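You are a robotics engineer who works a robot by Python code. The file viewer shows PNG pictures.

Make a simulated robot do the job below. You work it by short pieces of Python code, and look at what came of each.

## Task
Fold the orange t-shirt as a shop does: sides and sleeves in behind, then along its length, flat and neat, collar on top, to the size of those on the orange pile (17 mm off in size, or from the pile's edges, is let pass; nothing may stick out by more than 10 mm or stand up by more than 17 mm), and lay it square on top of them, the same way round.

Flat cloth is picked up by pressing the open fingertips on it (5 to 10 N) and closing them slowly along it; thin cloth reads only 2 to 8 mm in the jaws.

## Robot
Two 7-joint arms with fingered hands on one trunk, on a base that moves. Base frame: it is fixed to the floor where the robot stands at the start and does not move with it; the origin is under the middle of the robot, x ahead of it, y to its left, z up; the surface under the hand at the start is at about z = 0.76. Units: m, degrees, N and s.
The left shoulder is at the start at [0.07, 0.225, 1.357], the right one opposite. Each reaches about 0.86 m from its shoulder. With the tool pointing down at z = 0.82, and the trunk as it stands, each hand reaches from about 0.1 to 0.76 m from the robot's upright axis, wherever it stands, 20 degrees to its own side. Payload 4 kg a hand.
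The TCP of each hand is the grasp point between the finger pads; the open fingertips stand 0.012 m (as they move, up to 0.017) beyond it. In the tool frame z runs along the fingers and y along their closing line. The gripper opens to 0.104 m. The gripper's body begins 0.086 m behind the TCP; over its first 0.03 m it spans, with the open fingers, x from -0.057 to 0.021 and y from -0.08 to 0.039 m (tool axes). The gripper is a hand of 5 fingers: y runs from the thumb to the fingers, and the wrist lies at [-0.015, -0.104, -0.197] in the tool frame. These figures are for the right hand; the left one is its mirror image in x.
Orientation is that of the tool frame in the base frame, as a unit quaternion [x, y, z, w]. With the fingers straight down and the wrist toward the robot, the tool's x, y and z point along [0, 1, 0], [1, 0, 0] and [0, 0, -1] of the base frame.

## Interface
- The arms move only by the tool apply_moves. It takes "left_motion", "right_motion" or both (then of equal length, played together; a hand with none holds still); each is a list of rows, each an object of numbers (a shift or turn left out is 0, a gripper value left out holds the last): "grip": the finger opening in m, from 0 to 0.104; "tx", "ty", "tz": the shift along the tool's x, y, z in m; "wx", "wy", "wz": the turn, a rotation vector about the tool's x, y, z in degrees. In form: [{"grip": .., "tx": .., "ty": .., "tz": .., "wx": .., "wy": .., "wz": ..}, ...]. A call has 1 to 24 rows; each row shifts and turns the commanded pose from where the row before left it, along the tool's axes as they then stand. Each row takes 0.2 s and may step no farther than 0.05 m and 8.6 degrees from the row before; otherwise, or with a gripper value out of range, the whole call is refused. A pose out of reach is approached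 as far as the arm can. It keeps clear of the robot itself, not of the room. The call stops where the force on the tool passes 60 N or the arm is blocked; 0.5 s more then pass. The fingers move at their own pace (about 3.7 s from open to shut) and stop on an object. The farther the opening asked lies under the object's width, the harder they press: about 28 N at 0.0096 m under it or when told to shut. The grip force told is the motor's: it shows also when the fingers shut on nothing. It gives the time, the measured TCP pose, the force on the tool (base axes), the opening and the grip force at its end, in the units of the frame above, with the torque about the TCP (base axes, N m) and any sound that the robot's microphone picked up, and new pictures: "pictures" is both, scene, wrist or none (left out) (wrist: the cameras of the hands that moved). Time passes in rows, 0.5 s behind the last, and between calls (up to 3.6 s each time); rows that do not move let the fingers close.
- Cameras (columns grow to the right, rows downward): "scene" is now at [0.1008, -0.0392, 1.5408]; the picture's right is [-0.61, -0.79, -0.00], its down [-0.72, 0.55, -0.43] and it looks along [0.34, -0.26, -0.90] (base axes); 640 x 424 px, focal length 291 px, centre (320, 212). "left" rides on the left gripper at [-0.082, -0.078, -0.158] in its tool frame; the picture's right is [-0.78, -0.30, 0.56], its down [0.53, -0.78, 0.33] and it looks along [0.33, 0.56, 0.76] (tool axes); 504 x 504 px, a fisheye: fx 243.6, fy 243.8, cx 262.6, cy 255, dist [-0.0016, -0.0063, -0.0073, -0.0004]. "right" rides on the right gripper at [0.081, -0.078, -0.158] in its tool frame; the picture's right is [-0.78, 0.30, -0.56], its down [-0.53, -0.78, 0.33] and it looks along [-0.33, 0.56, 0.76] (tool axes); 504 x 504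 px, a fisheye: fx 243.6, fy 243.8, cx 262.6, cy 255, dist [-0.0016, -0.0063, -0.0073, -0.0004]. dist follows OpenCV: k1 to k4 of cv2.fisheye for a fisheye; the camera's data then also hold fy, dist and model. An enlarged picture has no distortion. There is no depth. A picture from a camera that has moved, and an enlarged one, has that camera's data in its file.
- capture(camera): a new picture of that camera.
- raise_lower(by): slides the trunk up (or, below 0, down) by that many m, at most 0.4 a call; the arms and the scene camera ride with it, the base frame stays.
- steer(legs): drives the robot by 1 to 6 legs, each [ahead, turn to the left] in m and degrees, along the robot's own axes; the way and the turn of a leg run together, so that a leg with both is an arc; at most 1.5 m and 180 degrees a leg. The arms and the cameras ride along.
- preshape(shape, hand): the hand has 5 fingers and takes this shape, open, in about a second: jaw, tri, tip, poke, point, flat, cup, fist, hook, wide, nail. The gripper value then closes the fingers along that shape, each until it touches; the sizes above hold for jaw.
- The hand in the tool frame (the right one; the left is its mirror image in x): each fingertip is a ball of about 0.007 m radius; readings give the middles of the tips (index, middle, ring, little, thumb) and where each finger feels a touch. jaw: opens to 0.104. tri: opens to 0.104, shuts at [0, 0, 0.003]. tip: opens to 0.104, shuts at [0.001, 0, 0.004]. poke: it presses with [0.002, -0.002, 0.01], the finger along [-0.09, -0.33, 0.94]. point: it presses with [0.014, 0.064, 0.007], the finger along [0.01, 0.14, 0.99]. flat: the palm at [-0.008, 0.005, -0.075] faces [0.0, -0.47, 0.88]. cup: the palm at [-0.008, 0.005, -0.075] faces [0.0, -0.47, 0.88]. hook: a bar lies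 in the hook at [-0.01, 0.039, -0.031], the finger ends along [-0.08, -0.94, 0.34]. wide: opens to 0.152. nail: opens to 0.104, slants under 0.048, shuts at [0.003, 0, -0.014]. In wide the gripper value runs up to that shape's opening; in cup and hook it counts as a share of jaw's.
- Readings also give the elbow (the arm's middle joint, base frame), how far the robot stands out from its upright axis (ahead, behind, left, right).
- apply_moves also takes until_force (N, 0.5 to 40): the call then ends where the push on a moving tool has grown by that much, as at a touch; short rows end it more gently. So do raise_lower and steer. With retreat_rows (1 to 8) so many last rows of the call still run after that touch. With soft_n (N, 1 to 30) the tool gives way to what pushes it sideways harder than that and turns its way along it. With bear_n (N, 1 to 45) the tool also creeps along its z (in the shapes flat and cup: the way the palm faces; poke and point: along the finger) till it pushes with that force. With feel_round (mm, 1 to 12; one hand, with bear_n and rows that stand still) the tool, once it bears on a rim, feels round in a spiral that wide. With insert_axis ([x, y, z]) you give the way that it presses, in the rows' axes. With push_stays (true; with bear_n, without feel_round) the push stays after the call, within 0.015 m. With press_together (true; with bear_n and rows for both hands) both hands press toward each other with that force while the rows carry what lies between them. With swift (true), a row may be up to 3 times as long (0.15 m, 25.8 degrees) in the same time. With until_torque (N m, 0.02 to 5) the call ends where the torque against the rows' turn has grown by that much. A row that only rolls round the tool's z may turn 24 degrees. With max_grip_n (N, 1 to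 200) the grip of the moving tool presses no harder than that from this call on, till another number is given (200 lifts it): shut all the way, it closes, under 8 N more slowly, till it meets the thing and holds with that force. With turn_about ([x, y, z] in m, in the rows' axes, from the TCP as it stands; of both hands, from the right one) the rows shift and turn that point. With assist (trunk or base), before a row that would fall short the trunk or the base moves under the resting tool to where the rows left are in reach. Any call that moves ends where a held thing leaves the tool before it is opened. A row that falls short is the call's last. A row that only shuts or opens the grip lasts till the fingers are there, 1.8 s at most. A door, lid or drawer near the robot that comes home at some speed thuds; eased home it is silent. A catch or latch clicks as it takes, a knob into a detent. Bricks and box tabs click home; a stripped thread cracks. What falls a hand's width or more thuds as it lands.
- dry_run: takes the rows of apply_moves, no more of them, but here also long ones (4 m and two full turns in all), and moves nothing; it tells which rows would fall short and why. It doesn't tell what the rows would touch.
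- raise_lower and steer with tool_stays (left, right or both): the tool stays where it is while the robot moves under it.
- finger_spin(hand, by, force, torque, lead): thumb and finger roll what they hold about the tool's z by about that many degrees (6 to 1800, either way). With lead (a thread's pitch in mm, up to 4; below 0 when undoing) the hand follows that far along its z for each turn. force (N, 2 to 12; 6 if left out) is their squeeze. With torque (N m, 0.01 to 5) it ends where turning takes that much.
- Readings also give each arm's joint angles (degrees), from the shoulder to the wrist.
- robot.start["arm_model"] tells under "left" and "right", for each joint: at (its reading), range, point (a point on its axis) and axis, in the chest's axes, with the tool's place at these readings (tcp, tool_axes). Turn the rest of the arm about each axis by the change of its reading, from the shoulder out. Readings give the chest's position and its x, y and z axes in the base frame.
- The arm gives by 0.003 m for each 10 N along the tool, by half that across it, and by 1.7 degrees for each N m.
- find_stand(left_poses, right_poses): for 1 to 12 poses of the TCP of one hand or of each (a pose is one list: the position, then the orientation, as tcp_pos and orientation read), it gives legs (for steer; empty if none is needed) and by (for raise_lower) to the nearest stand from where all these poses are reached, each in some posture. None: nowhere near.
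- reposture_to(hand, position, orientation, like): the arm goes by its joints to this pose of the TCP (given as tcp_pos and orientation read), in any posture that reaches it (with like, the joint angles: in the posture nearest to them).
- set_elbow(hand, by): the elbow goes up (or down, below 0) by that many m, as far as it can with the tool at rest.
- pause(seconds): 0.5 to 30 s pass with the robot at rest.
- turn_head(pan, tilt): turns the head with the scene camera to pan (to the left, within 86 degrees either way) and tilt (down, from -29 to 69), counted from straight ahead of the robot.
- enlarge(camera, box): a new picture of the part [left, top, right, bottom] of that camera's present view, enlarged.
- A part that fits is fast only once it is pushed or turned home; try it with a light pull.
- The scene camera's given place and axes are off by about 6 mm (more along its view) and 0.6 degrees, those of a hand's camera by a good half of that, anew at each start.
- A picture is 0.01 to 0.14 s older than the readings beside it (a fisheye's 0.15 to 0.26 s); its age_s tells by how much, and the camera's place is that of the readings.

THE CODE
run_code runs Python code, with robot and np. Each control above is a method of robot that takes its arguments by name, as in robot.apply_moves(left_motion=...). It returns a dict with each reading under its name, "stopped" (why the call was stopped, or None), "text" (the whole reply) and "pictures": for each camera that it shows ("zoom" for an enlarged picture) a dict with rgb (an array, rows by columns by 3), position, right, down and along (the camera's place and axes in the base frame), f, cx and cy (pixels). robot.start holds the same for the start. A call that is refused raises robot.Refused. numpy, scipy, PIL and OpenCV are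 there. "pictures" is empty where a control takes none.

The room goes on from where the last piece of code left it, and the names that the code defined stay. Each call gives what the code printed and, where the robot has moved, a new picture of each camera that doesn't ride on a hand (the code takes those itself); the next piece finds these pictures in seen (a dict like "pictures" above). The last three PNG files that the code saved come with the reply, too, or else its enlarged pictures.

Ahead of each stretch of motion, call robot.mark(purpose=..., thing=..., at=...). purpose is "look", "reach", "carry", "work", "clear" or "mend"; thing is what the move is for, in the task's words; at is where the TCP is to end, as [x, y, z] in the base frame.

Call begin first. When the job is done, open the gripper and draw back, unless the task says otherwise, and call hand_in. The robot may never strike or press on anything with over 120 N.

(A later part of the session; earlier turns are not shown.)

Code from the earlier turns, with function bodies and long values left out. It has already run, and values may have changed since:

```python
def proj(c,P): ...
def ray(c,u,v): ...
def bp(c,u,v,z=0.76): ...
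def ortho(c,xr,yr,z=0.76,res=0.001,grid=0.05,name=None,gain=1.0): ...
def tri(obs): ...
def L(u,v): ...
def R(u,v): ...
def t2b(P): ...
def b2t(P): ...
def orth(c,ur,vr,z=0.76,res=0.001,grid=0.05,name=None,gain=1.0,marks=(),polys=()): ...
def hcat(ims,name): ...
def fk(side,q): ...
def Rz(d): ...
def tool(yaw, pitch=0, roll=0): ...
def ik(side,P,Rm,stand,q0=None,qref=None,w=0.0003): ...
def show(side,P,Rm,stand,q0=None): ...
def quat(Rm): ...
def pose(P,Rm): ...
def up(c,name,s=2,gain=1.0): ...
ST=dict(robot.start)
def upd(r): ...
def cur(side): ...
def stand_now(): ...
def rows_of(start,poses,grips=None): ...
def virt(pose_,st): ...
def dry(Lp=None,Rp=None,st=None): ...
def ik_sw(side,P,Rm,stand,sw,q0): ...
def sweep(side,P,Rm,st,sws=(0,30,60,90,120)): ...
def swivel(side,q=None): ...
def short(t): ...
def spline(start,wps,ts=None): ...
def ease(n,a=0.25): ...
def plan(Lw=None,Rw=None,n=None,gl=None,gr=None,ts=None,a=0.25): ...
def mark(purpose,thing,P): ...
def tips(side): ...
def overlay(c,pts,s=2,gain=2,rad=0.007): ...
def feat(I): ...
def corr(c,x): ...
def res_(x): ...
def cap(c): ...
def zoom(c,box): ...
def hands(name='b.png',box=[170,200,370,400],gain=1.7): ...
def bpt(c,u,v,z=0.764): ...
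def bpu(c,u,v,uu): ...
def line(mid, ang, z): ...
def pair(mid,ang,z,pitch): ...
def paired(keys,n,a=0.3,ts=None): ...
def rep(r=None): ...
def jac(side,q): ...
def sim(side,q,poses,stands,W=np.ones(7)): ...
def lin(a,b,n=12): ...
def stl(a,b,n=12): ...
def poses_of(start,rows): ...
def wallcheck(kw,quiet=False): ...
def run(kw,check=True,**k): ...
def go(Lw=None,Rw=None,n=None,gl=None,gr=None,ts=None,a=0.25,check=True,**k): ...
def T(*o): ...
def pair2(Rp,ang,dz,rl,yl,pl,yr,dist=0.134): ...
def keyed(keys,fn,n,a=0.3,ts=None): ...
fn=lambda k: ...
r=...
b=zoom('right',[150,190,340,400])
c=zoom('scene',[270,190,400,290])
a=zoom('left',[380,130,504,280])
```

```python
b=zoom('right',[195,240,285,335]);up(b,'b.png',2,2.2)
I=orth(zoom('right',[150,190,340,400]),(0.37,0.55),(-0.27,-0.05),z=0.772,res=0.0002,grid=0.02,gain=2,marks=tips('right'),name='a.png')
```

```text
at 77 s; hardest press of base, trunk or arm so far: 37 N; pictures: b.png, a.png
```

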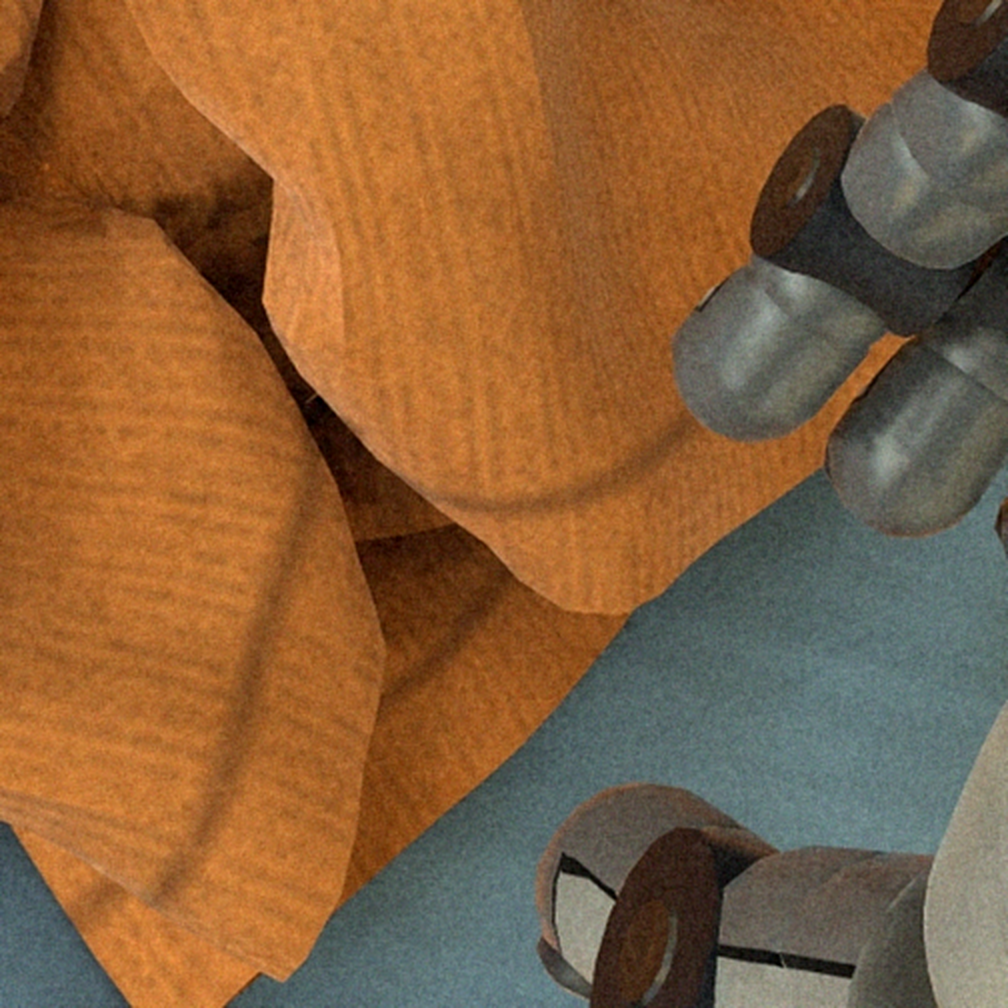

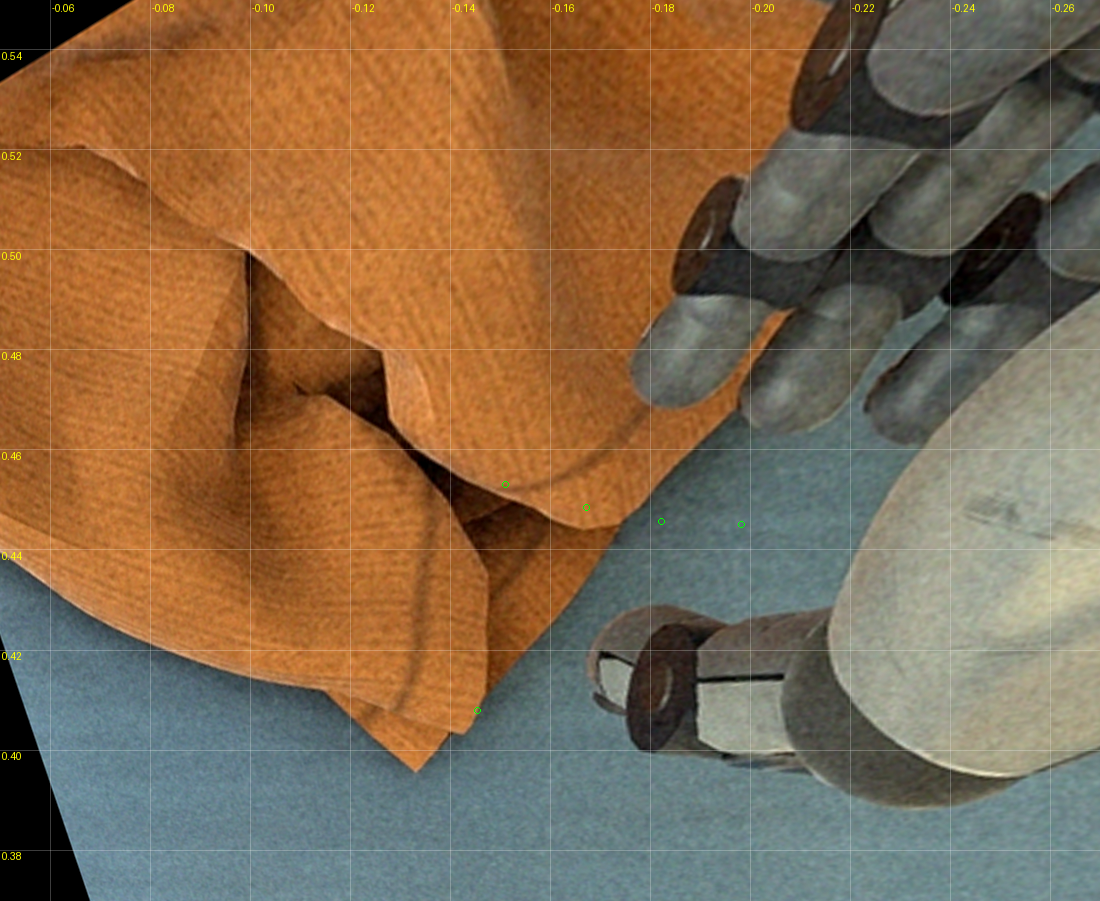

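```python
RG=tool(-38,0,0);PG=np.array([0.441,-0.121,0.782])
mark('mend','orange t-shirt',PG)
r=go(None,[(PG+[0,0,0.028],RG),(PG,RG)],gr=0.032,n=7)
up(zoom('right',[190,230,320,370]),'a.png',1.6,2)
r=robot.apply_moves(right_motion=[dict(grip=float(g)) for g in np.linspace(0.027,0,7)]+[dict(grip=0.0)]);rep(r)
up(zoom('right',[190,230,320,370]),'b.png',1.6,2)
```

```text
pred elbow min v -0.322 z 1.019, wrist min v -0.130 [ 16.  18. -41.  84. -12. -78.  80.]
t 79.3 stopped: None stand [-0.08   0.062  1.001  1.32 ]
  l [0.6176 0.1024 0.9142] yaw -44.9 tilt 9.8 w 0.0025 gf 28.0 F [0.2 2.4 0.9] elb [0.262 0.352 1.15 ] q [ 57.  14. -65.  50.  72. -36. -23.]
  r [ 0.4411 -0.1202  0.7815] yaw -38.1 tilt 0.5 w 0.0314 gf 0.1 F [ 0.1 -0.1  2.7] elb [ 0.099 -0.248  1.019] q [ 16.  18. -41.  84. -12. -78.  80.]
  !! hardest press of base, trunk or arm so far: 37 N
t 82.0 stopped: None stand [-0.08   0.062  1.001  1.32 ]
  l [0.6176 0.1024 0.9143] yaw -44.9 tilt 9.8 w 0.0025 gf 28.0 F [0.2 2.3 1. ] elb [0.262 0.352 1.15 ] q [ 57.  14. -65.  50.  72. -36. -23.]
  r [ 0.441  -0.1202  0.7816] yaw -38.1 tilt 0.5 w 0.005 gf 27.8 F [ 7.4 -7.9  2.2] elb [ 0.098 -0.248  1.019] q [ 16.  18. -41.  84. -12. -78.  80.]
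  !! hardest press of base, trunk or arm so far: 37 N
at 82 s; hardest press of base, trunk or arm so far: 37 N; pictures: scene, a.png, b.png
```

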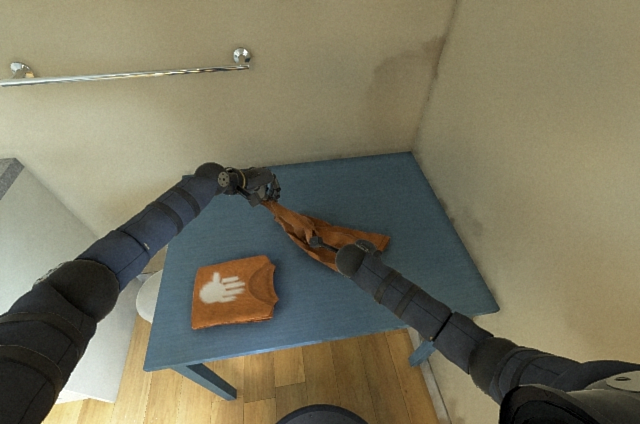

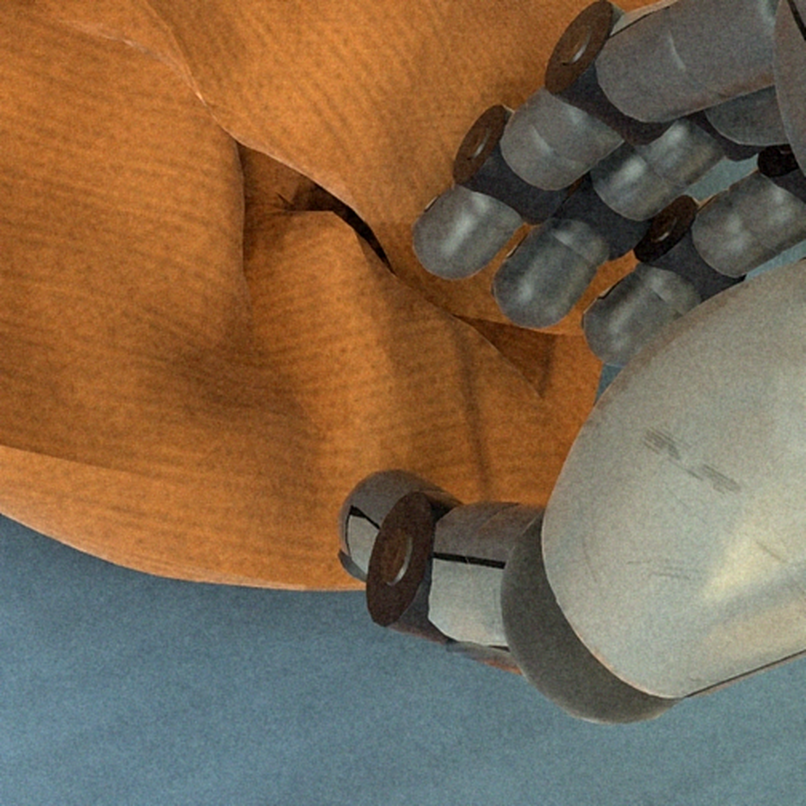

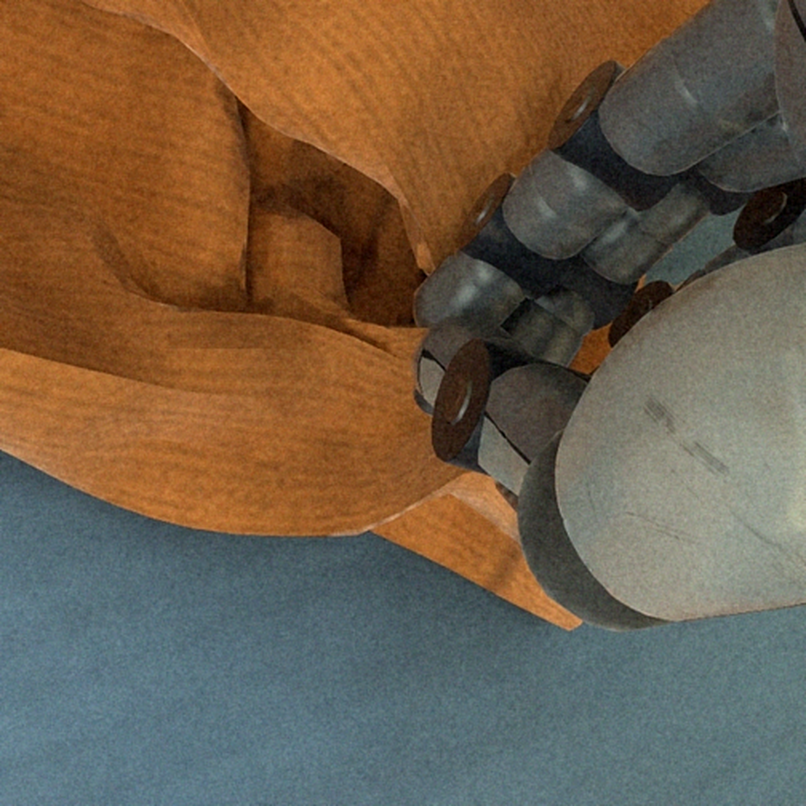

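```python
print(ST['right_fingertips'])
r=go(None,[([0.43,-0.135,0.86],tool(-35,0,0))],n=7)
up(zoom('right',[150,190,350,400]),'a.png',2,2)
up(zoom('left',[380,130,504,280]),'b.png',2,1.4)
up(zoom('scene',[280,200,410,300]),'c.png',2,1.5)
```

```text
[[0.0076, 0.0103, 0.0042], [-0.0105, 0.0063, 0.0029], [-0.0271, 0.0047, -0.0003], [-0.0432, 0.0075, -0.0128], [0.0024, 0.0018, -0.0021]]
  pred elbow min v -0.282 z 1.020, wrist min v -0.088 [ 16.  24. -38. 101.  -7. -88.  74.]
t 84.8 stopped: None stand [-0.08   0.062  1.001  1.32 ]
  l [0.6176 0.1023 0.9143] yaw -44.9 tilt 9.8 w 0.0025 gf 27.9 F [0.2 2.3 1. ] elb [0.262 0.352 1.15 ] q [ 57.  14. -65.  50.  72. -36. -23.]
  r [ 0.4309 -0.1356  0.8602] yaw -35.4 tilt 0.4 w 0.002 gf 28.1 F [-0.4  1.4 -0.6] elb [ 0.096 -0.281  1.03 ] q [ 16.  24. -38. 101.  -7. -88.  74.]
  !! hardest press of base, trunk or arm so far: 37 N
at 85 s; hardest press of base, trunk or arm so far: 37 N; pictures: scene, a.png, b.png, c.png
```

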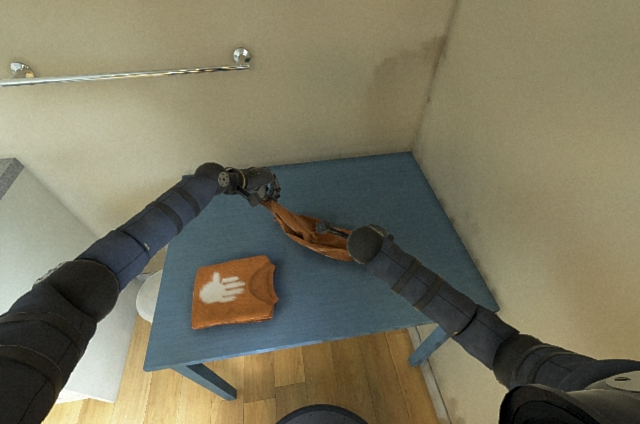

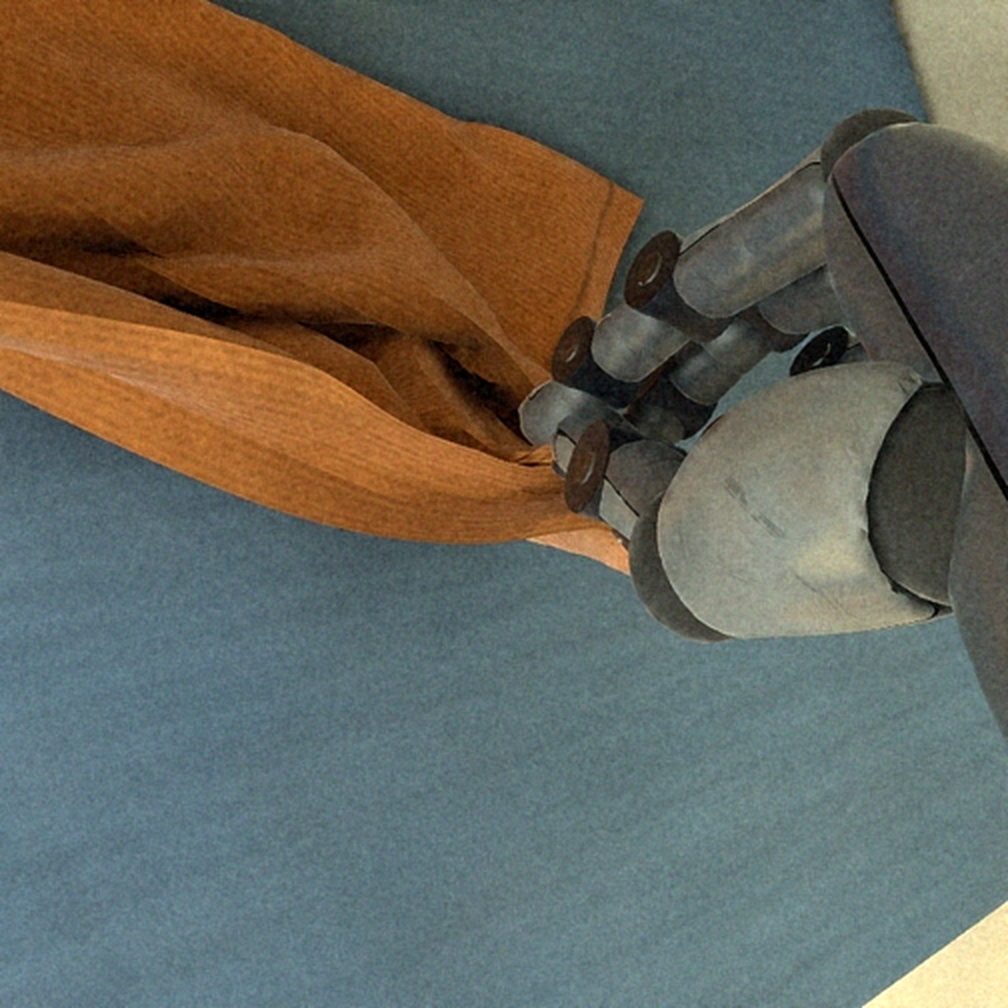

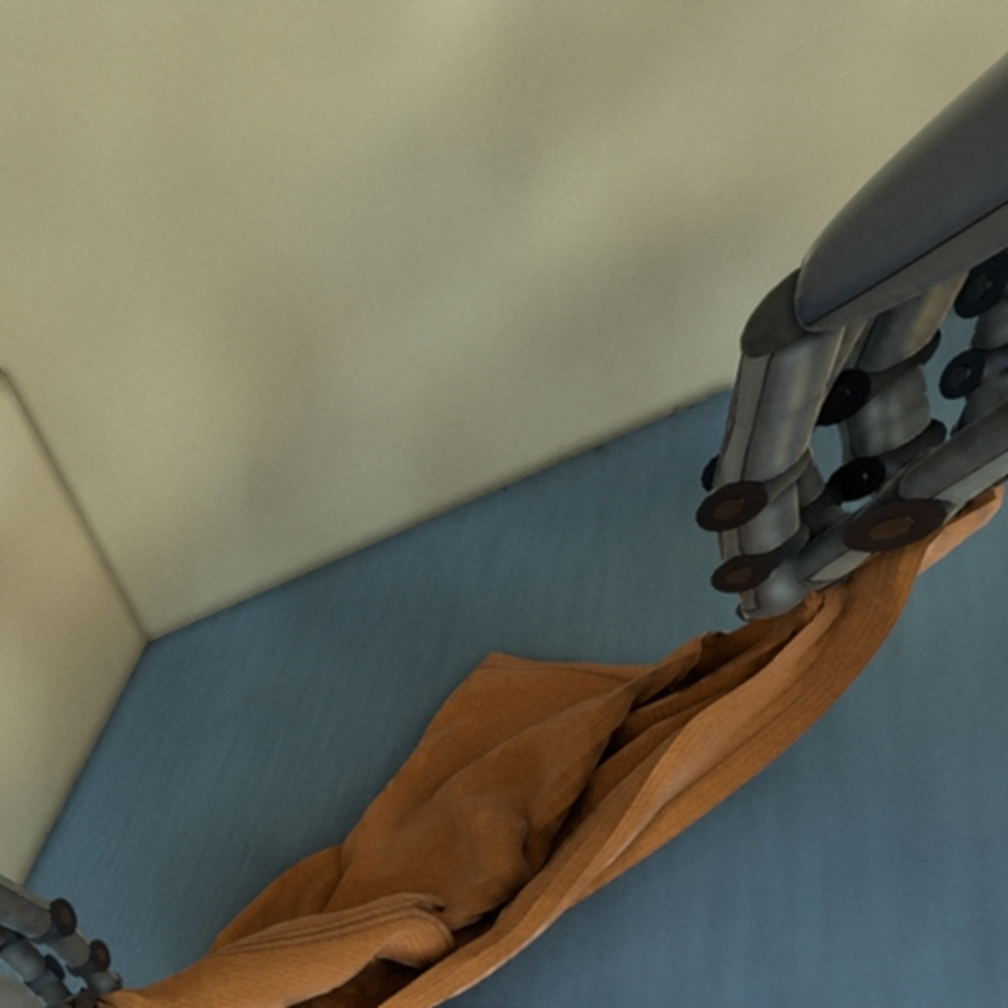

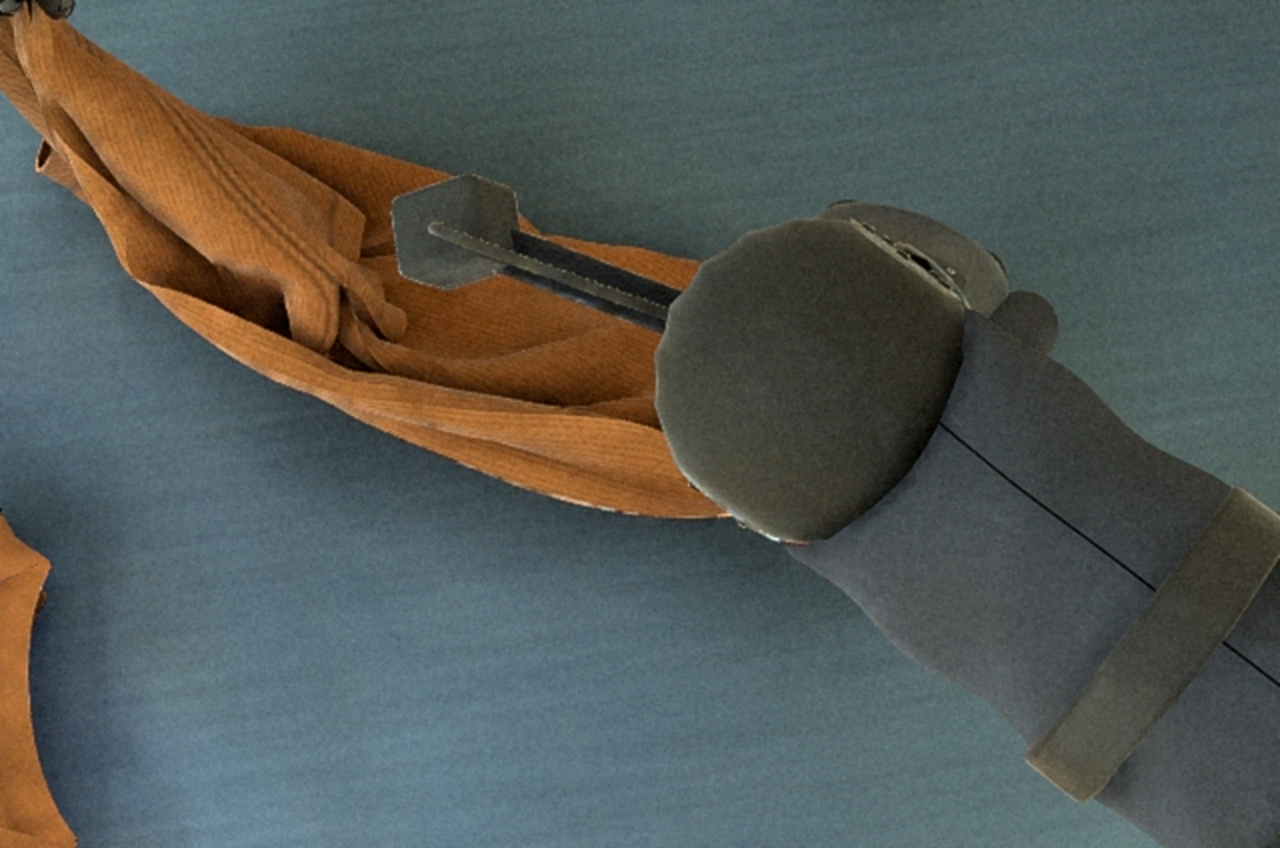

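```python
mark('mend','orange t-shirt',[0.325,-0.115,0.79])
r=go([([0.605,0.09,0.90],tool(-45,10)),([0.59,0.075,0.885],tool(-45,10))],[([0.375,-0.125,0.865],tool(-32,0,0)),([0.325,-0.115,0.80],tool(-30,0,0))],n=9,ts=[0,0.45,1])
up(zoom('right',[110,150,350,400]),'a.png',2,2)
up(zoom('left',[330,130,504,330]),'b.png',2,1.4)
up(zoom('scene',[270,200,410,310]),'c.png',2,1.5)
```

```text
pred elbow min v -0.305 z 1.023, wrist min v -0.086 [  1.  28. -45. 108. -16. -82.  82.]
t 87.3 stopped: None stand [-0.08   0.062  1.001  1.32 ]
  l [0.5894 0.0747 0.8855] yaw -44.8 tilt 10.1 w 0.0022 gf 27.8 F [0.9 1.9 1.1] elb [0.25  0.349 1.13 ] q [ 53.  13. -66.  54.  65. -33. -16.]
  r [ 0.3239 -0.115   0.7997] yaw -30.0 tilt 0.2 w 0.002 gf 27.5 F [ 0.4 -1.   0.7] elb [ 0.016 -0.303  1.021] q [  1.  28. -44. 108. -16. -82.  81.]
  !! hardest press of base, trunk or arm so far: 37 N
at 87 s; hardest press of base, trunk or arm so far: 37 N; pictures: scene, a.png, b.png, c.png
```

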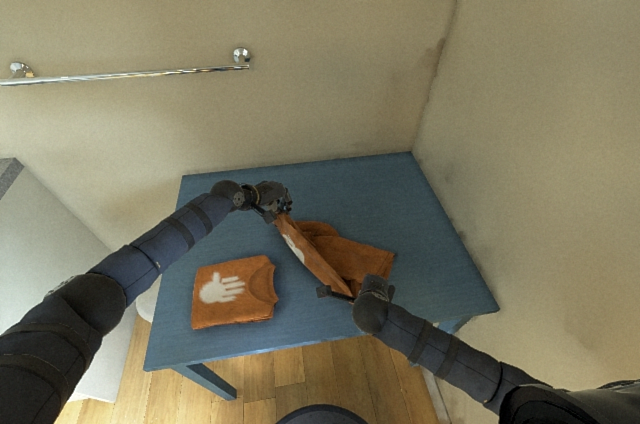

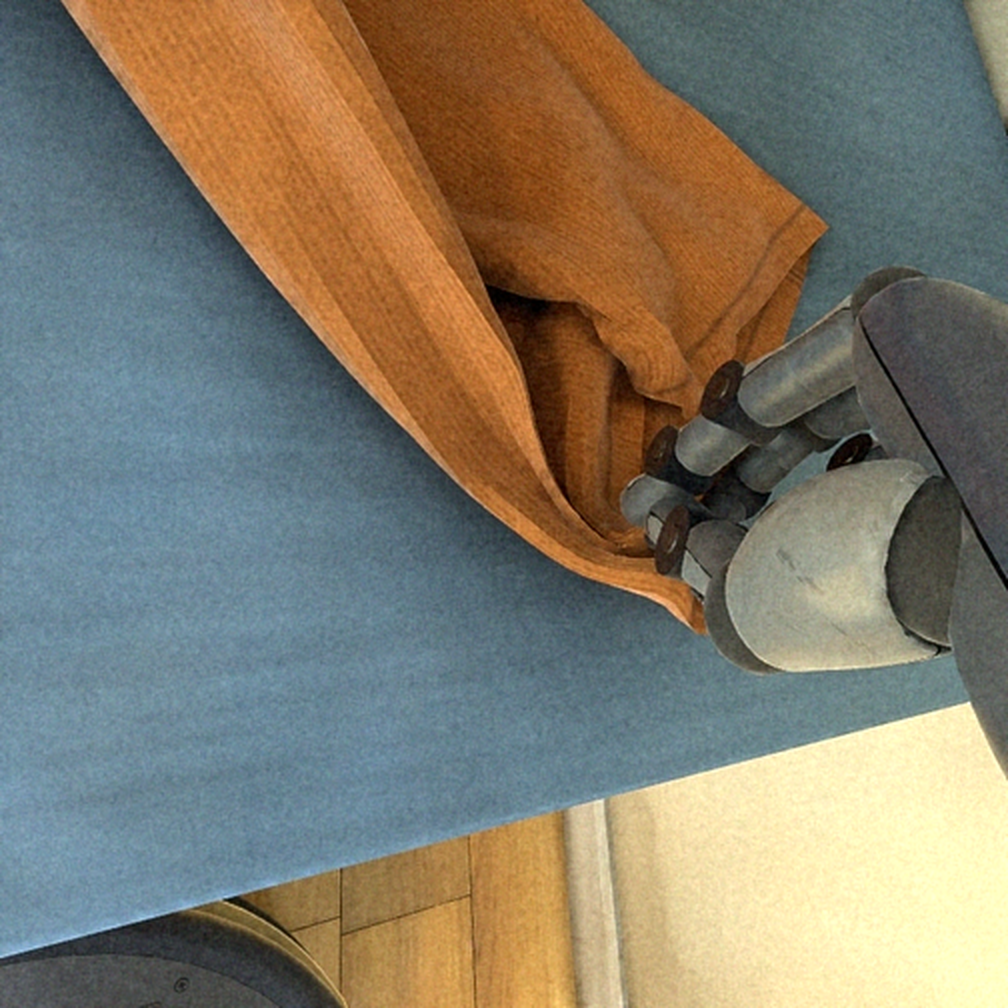

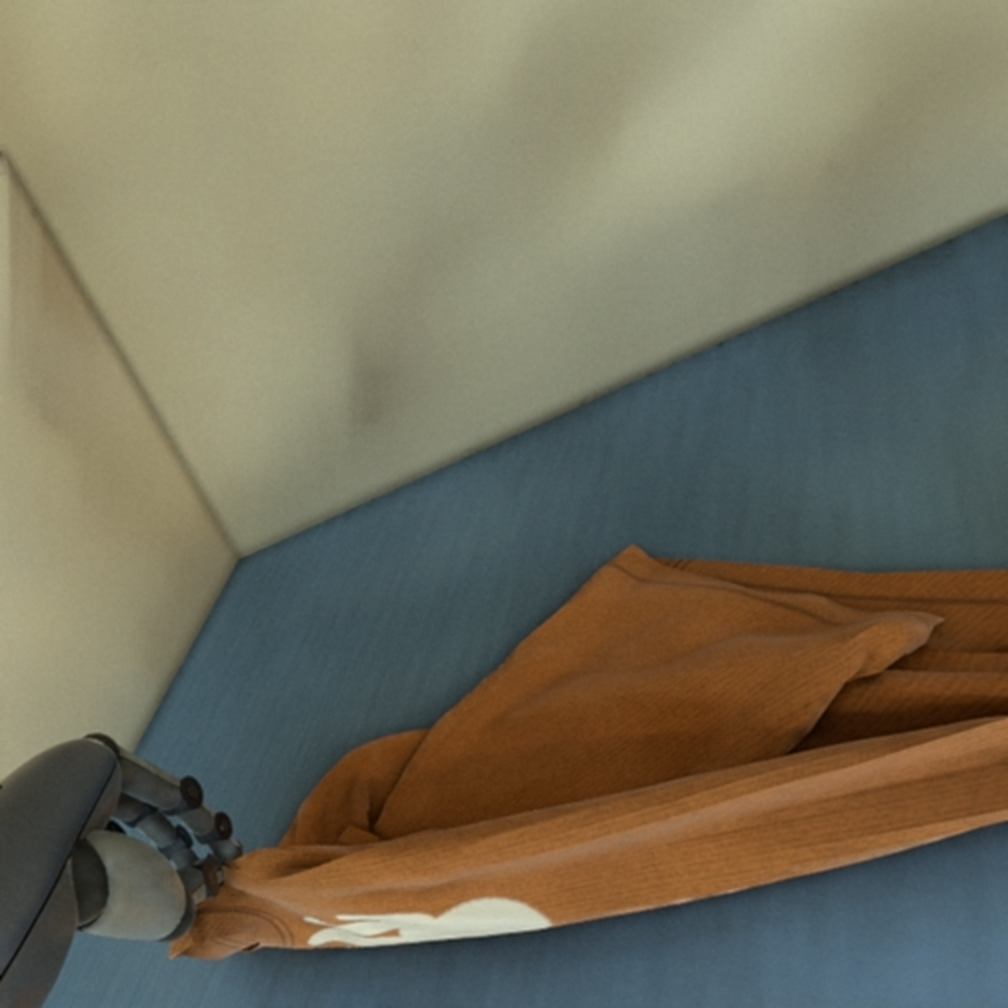

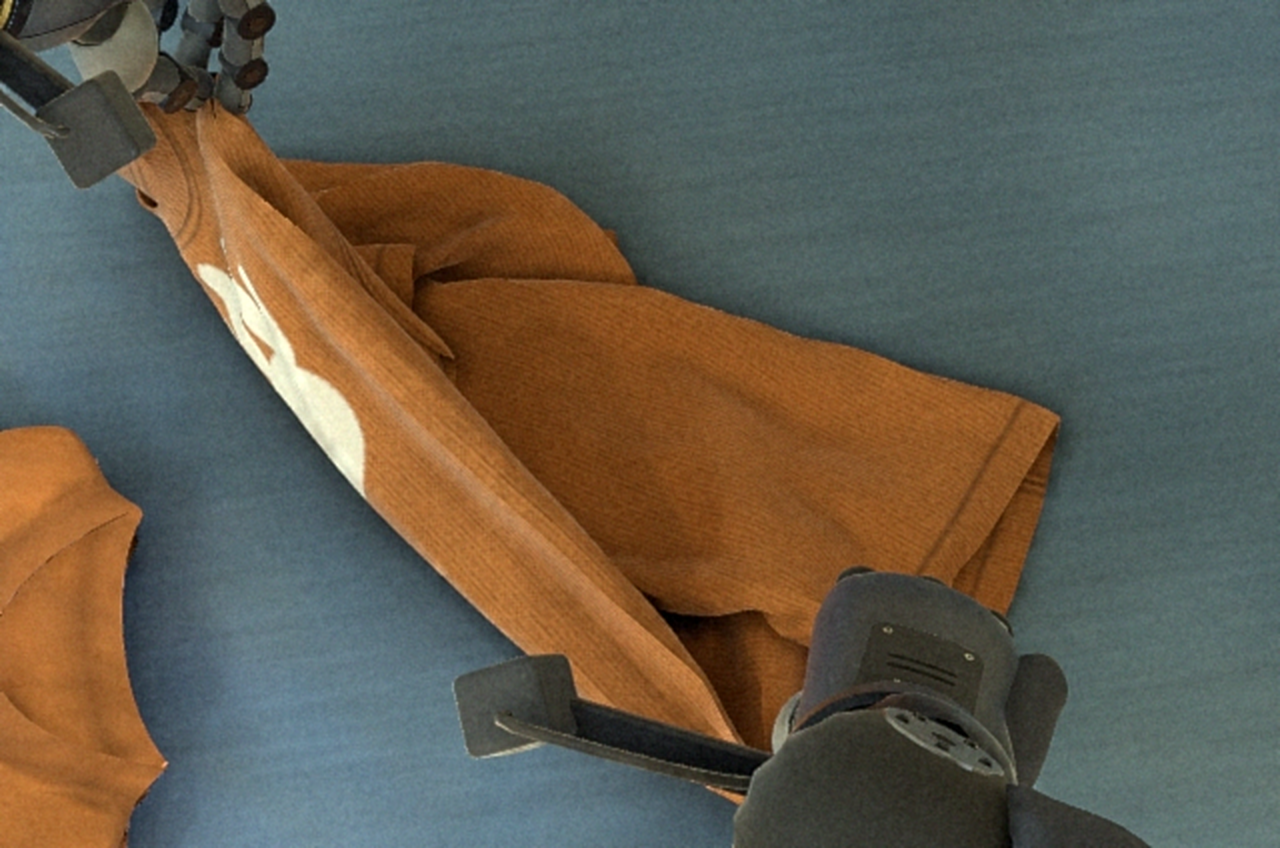

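```python
a=zoom('right',[110,150,350,400]);c=zoom('scene',[270,200,410,310])
print(T((c,1060/2,417/2),(a,829/2,228/2)),bpt(c,1060/2,417/2,0.765),bpt(c,1035/2,485/2,0.762),bpt(c,1005/2,610/2,0.762),bpt(c,920/2,372/2,0.765),bpt(c,950/2,582/2,0.77))
mark('mend','orange t-shirt',[0.49,-0.225,0.775])
r=robot.apply_moves(right_motion=[dict(grip=0.025)]);rep(r)
r=go(None,[([0.34,-0.125,0.845],tool(-30)),([0.43,-0.19,0.85],tool(-30)),([0.495,-0.228,0.81],tool(-30))],gr=0.05,n=9)
a=zoom('right',[130,170,350,400]);orth(a,(0.38,0.60),(-0.32,-0.08),z=0.765,res=0.00025,grid=0.02,gain=2,marks=tips('right'),name='a.png')
up(zoom('scene',[270,200,410,310]),'c.png',2,1.5)
```

```text
(array([ 0.4645, -0.2458,  0.7729]), np.float64(0.362), [[-0.0, 0.1], [-0.0, -0.1]]) [ 0.4689 -0.2489  0.765 ] [ 0.4427 -0.2308  0.762 ] [ 0.3935 -0.2033  0.762 ] [ 0.4978 -0.2001  0.765 ] [ 0.404  -0.1839  0.77  ]
t 88.5 stopped: None stand [-0.08   0.062  1.001  1.32 ]
  l [0.5895 0.0746 0.8853] yaw -44.8 tilt 10.1 w 0.0022 gf 28.5 F [0.8 1.5 1.8] elb [0.25  0.349 1.13 ] q [ 53.  13. -66.  54.  65. -33. -16.]
  r [ 0.324  -0.1152  0.8   ] yaw -29.9 tilt 0.2 w 0.0263 gf 0.0 F [ 0.3 -1.1  0.8] elb [ 0.016 -0.303  1.021] q [  1.  28. -44. 109. -16. -82.  81.]
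  !! hardest press of base, trunk or arm so far: 37 N
  pred elbow min v -0.328 z 1.023, wrist min v -0.189 [ 21.  30. -35.  82.   3. -66.  65.]
t 90.8 stopped: None stand [-0.08   0.062  1.001  1.32 ]
  l [0.5895 0.0747 0.8854] yaw -44.8 tilt 10.1 w 0.0022 gf 28.4 F [0.2 1.2 2.3] elb [0.25  0.349 1.13 ] q [ 53.  13. -66.  54.  65. -33. -16.]
  r [ 0.4958 -0.2275  0.8105] yaw -30.0 tilt 0.4 w 0.0493 gf 0.1 F [-0.8 -1.1  1.1] elb [ 0.117 -0.313  1.053] q [ 21.  30. -35.  82.   3. -66.  65.]
  !! hardest press of base, trunk or arm so far: 37 N
at 91 s; hardest press of base, trunk or arm so far: 37 N; pictures: scene, a.png, c.png
```

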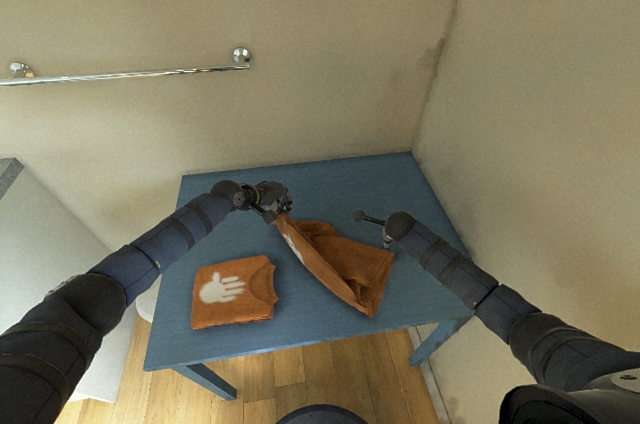

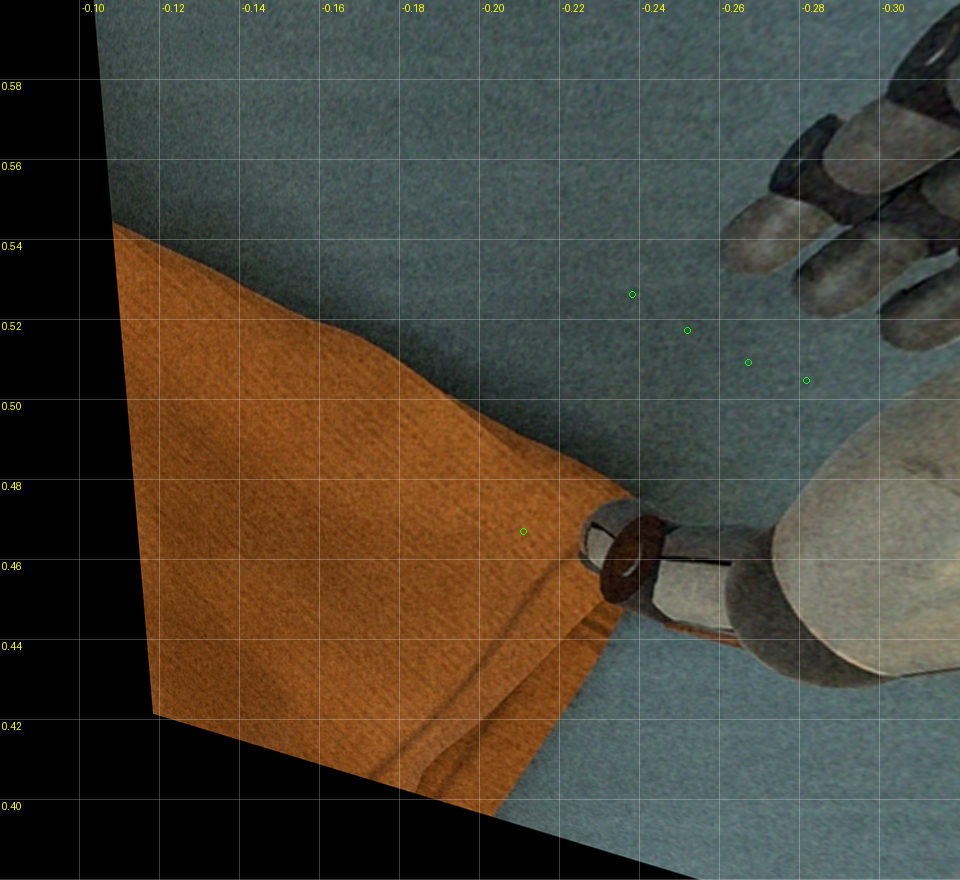

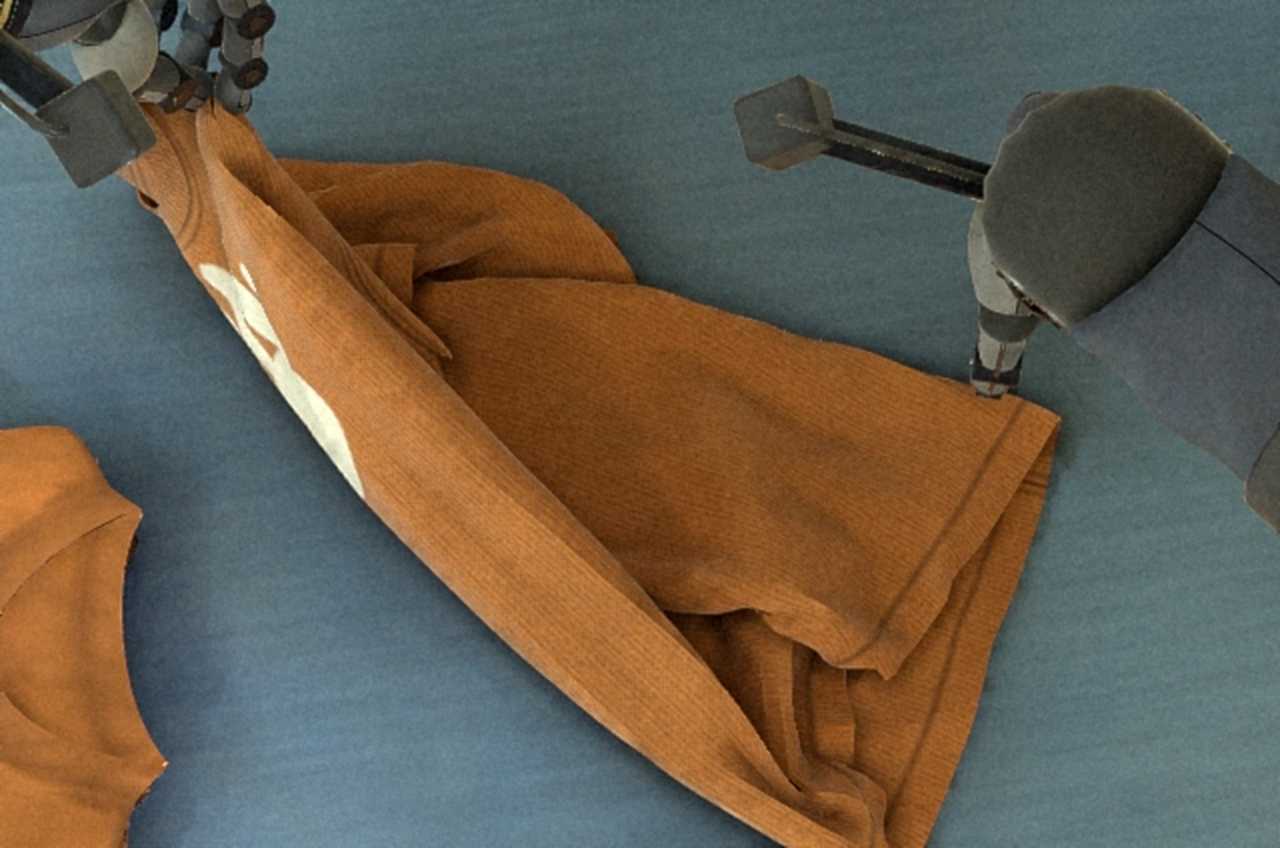

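```python
c=zoom('scene',[325,262,405,322]);up(c,'c.png',2,1.7)
orth(c,(0.28,0.50),(-0.27,-0.03),z=0.768,res=0.00025,grid=0.02,gain=1.8,name='a.png')
up(zoom('right',[100,300,260,470]),'b.png',2,2)
```

```text
at 91 s; hardest press of base, trunk or arm so far: 37 N; pictures: c.png, a.png, b.png
```

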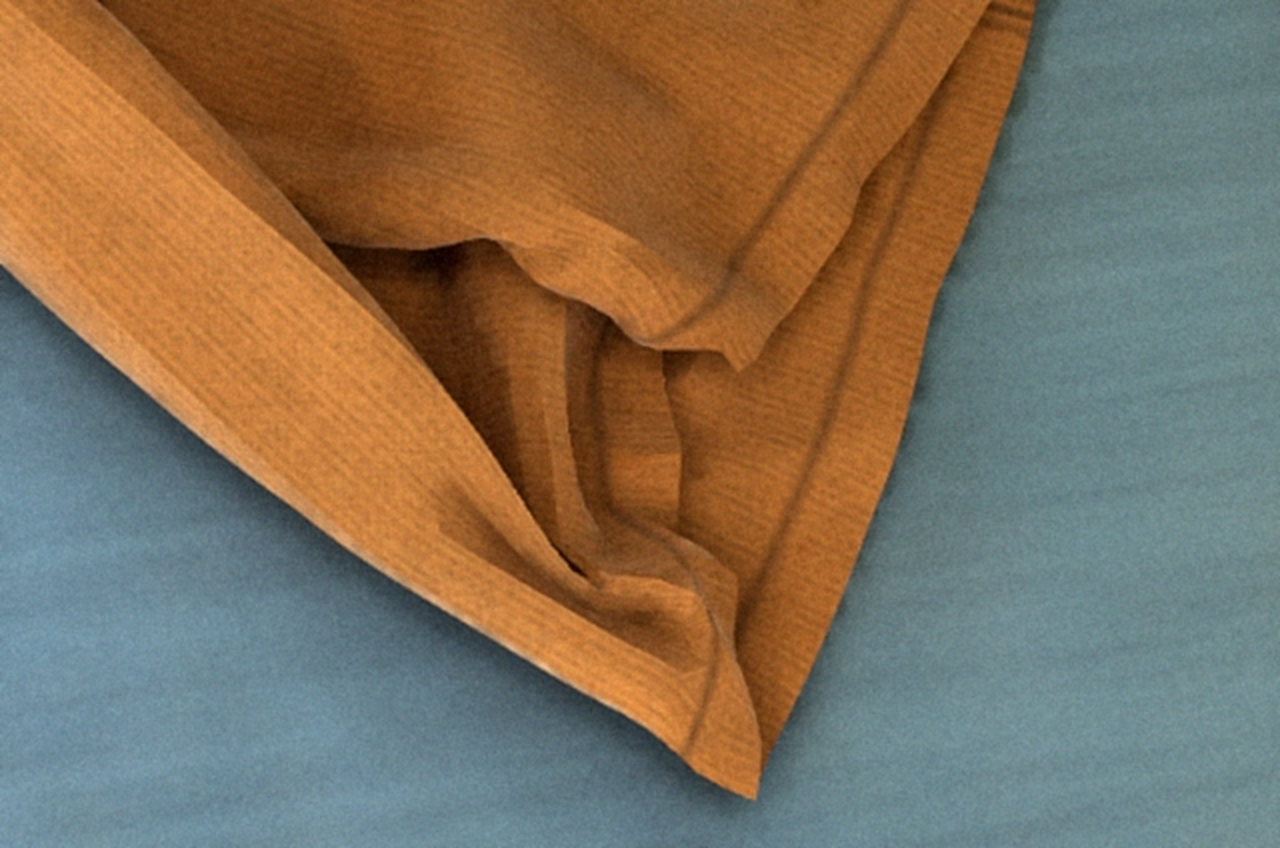

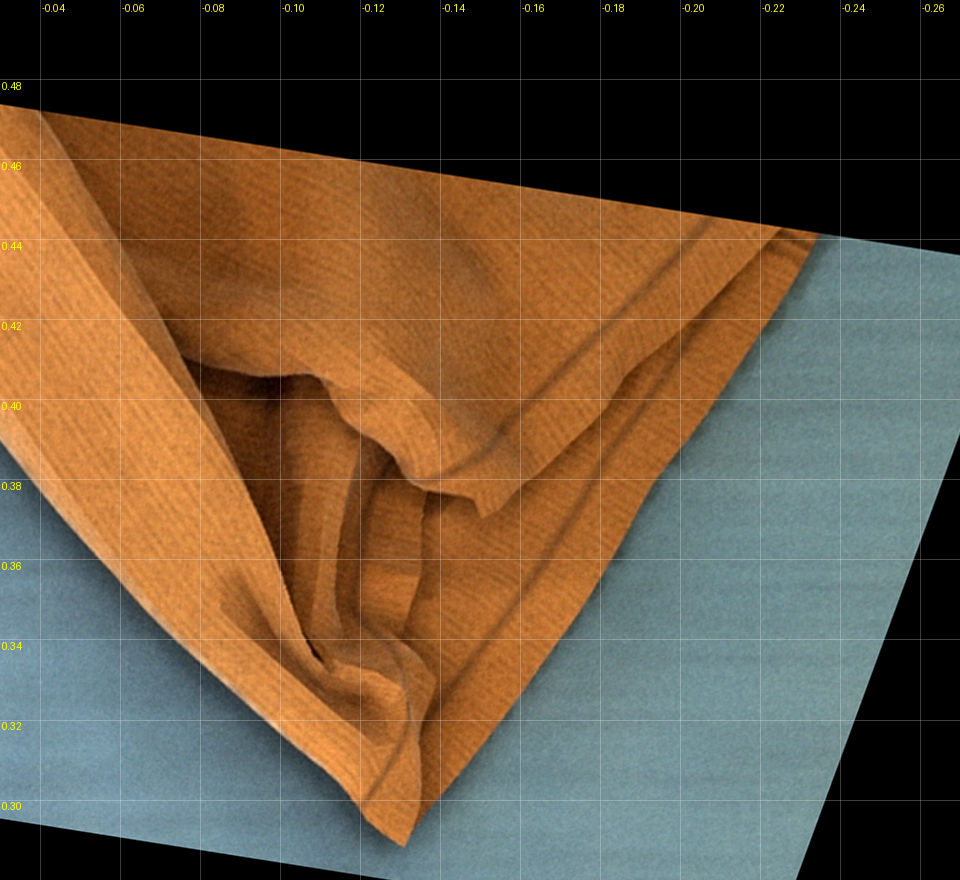

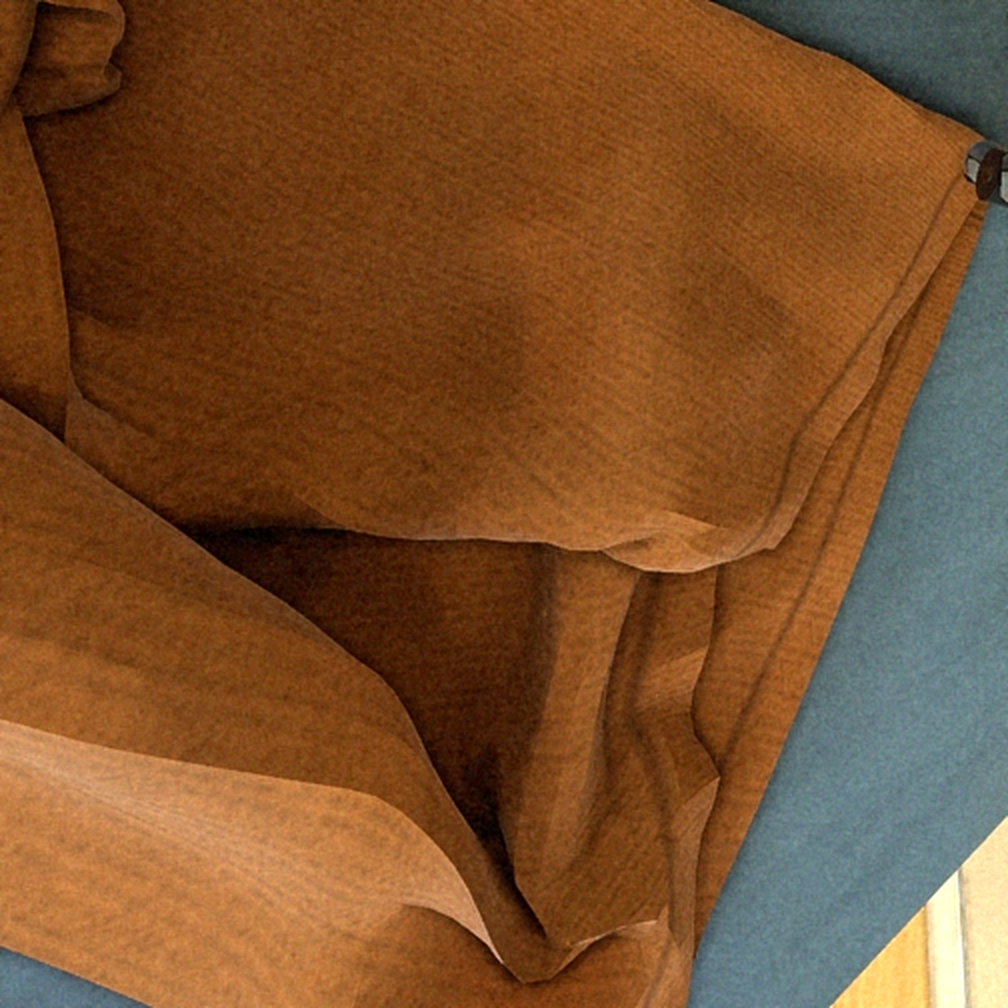

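```python
def pinch(sides,g0,n=9,bear=6):
    rows=[dict(grip=g0)]*3+[dict(grip=float(g)) for g in np.linspace(g0,0,n+1)[1:]]+[dict(grip=0.0)]*2
    r=robot.apply_moves(**{s+'_motion':rows for s in sides},bear_n=bear);rep(r)
    for s in sides:print('  ',s,ST[s+'_fingertips'])
    return r
mark('mend','orange t-shirt',[0.471,-0.228,0.774])
r=go(None,[([0.474,-0.228,0.792],tool(-28)),([0.471,-0.228,0.777],tool(-28,1))],gr=0.042,n=5)
up(zoom('right',[190,230,330,380]),'a.png',1.6,2)
r=pinch(['right'],0.042)
up(zoom('right',[190,230,330,380]),'b.png',1.6,2)
```

```text
pred elbow min v -0.320 z 1.045, wrist min v -0.192 [ 16.  30. -36.  81.  -1. -60.  67.]
t 92.0 stopped: None stand [-0.08   0.062  1.001  1.32 ]
  l [0.5896 0.0747 0.8853] yaw -44.8 tilt 10.1 w 0.0022 gf 27.7 F [0.3 1.1 2.2] elb [0.25  0.349 1.13 ] q [ 53.  13. -66.  54.  65. -33. -16.]
  r [ 0.4714 -0.2284  0.7766] yaw -27.8 tilt 1.0 w 0.0412 gf 0.0 F [-0.3  0.9  0.8] elb [ 0.096 -0.317  1.047] q [ 17.  31. -37.  81.  -0. -60.  68.]
  !! hardest press of base, trunk or arm so far: 37 N
t 96.7 stopped: None stand [-0.081  0.062  1.007  1.32 ]
  l [0.5889 0.0748 0.8858] yaw -44.8 tilt 10.1 w 0.0022 gf 28.5 F [-0.7  2.6  2.1] elb [0.25  0.349 1.13 ] q [ 53.  13. -66.  54.  65. -33. -16.]
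  r [ 0.4725 -0.2277  0.7719] yaw -27.8 tilt 1.6 w 0.0025 gf 28.0 F [ 0.6 -0.3  6.2] elb [ 0.095 -0.315  1.045] q [ 17.  30. -37.  80.  -2. -59.  68.]
  !! hardest press of base, trunk or arm so far: 37 N
   right [[0.0058, 0.0081, 0.0041], [-0.0106, 0.0093, 0.0034], [-0.0266, 0.0021, 0.0008], [-0.0426, 0.0055, -0.0117], [-0.0034, -0.0002, -0.0013]]
at 97 s; hardest press of base, trunk or arm so far: 37 N; pictures: scene, a.png, b.png
```

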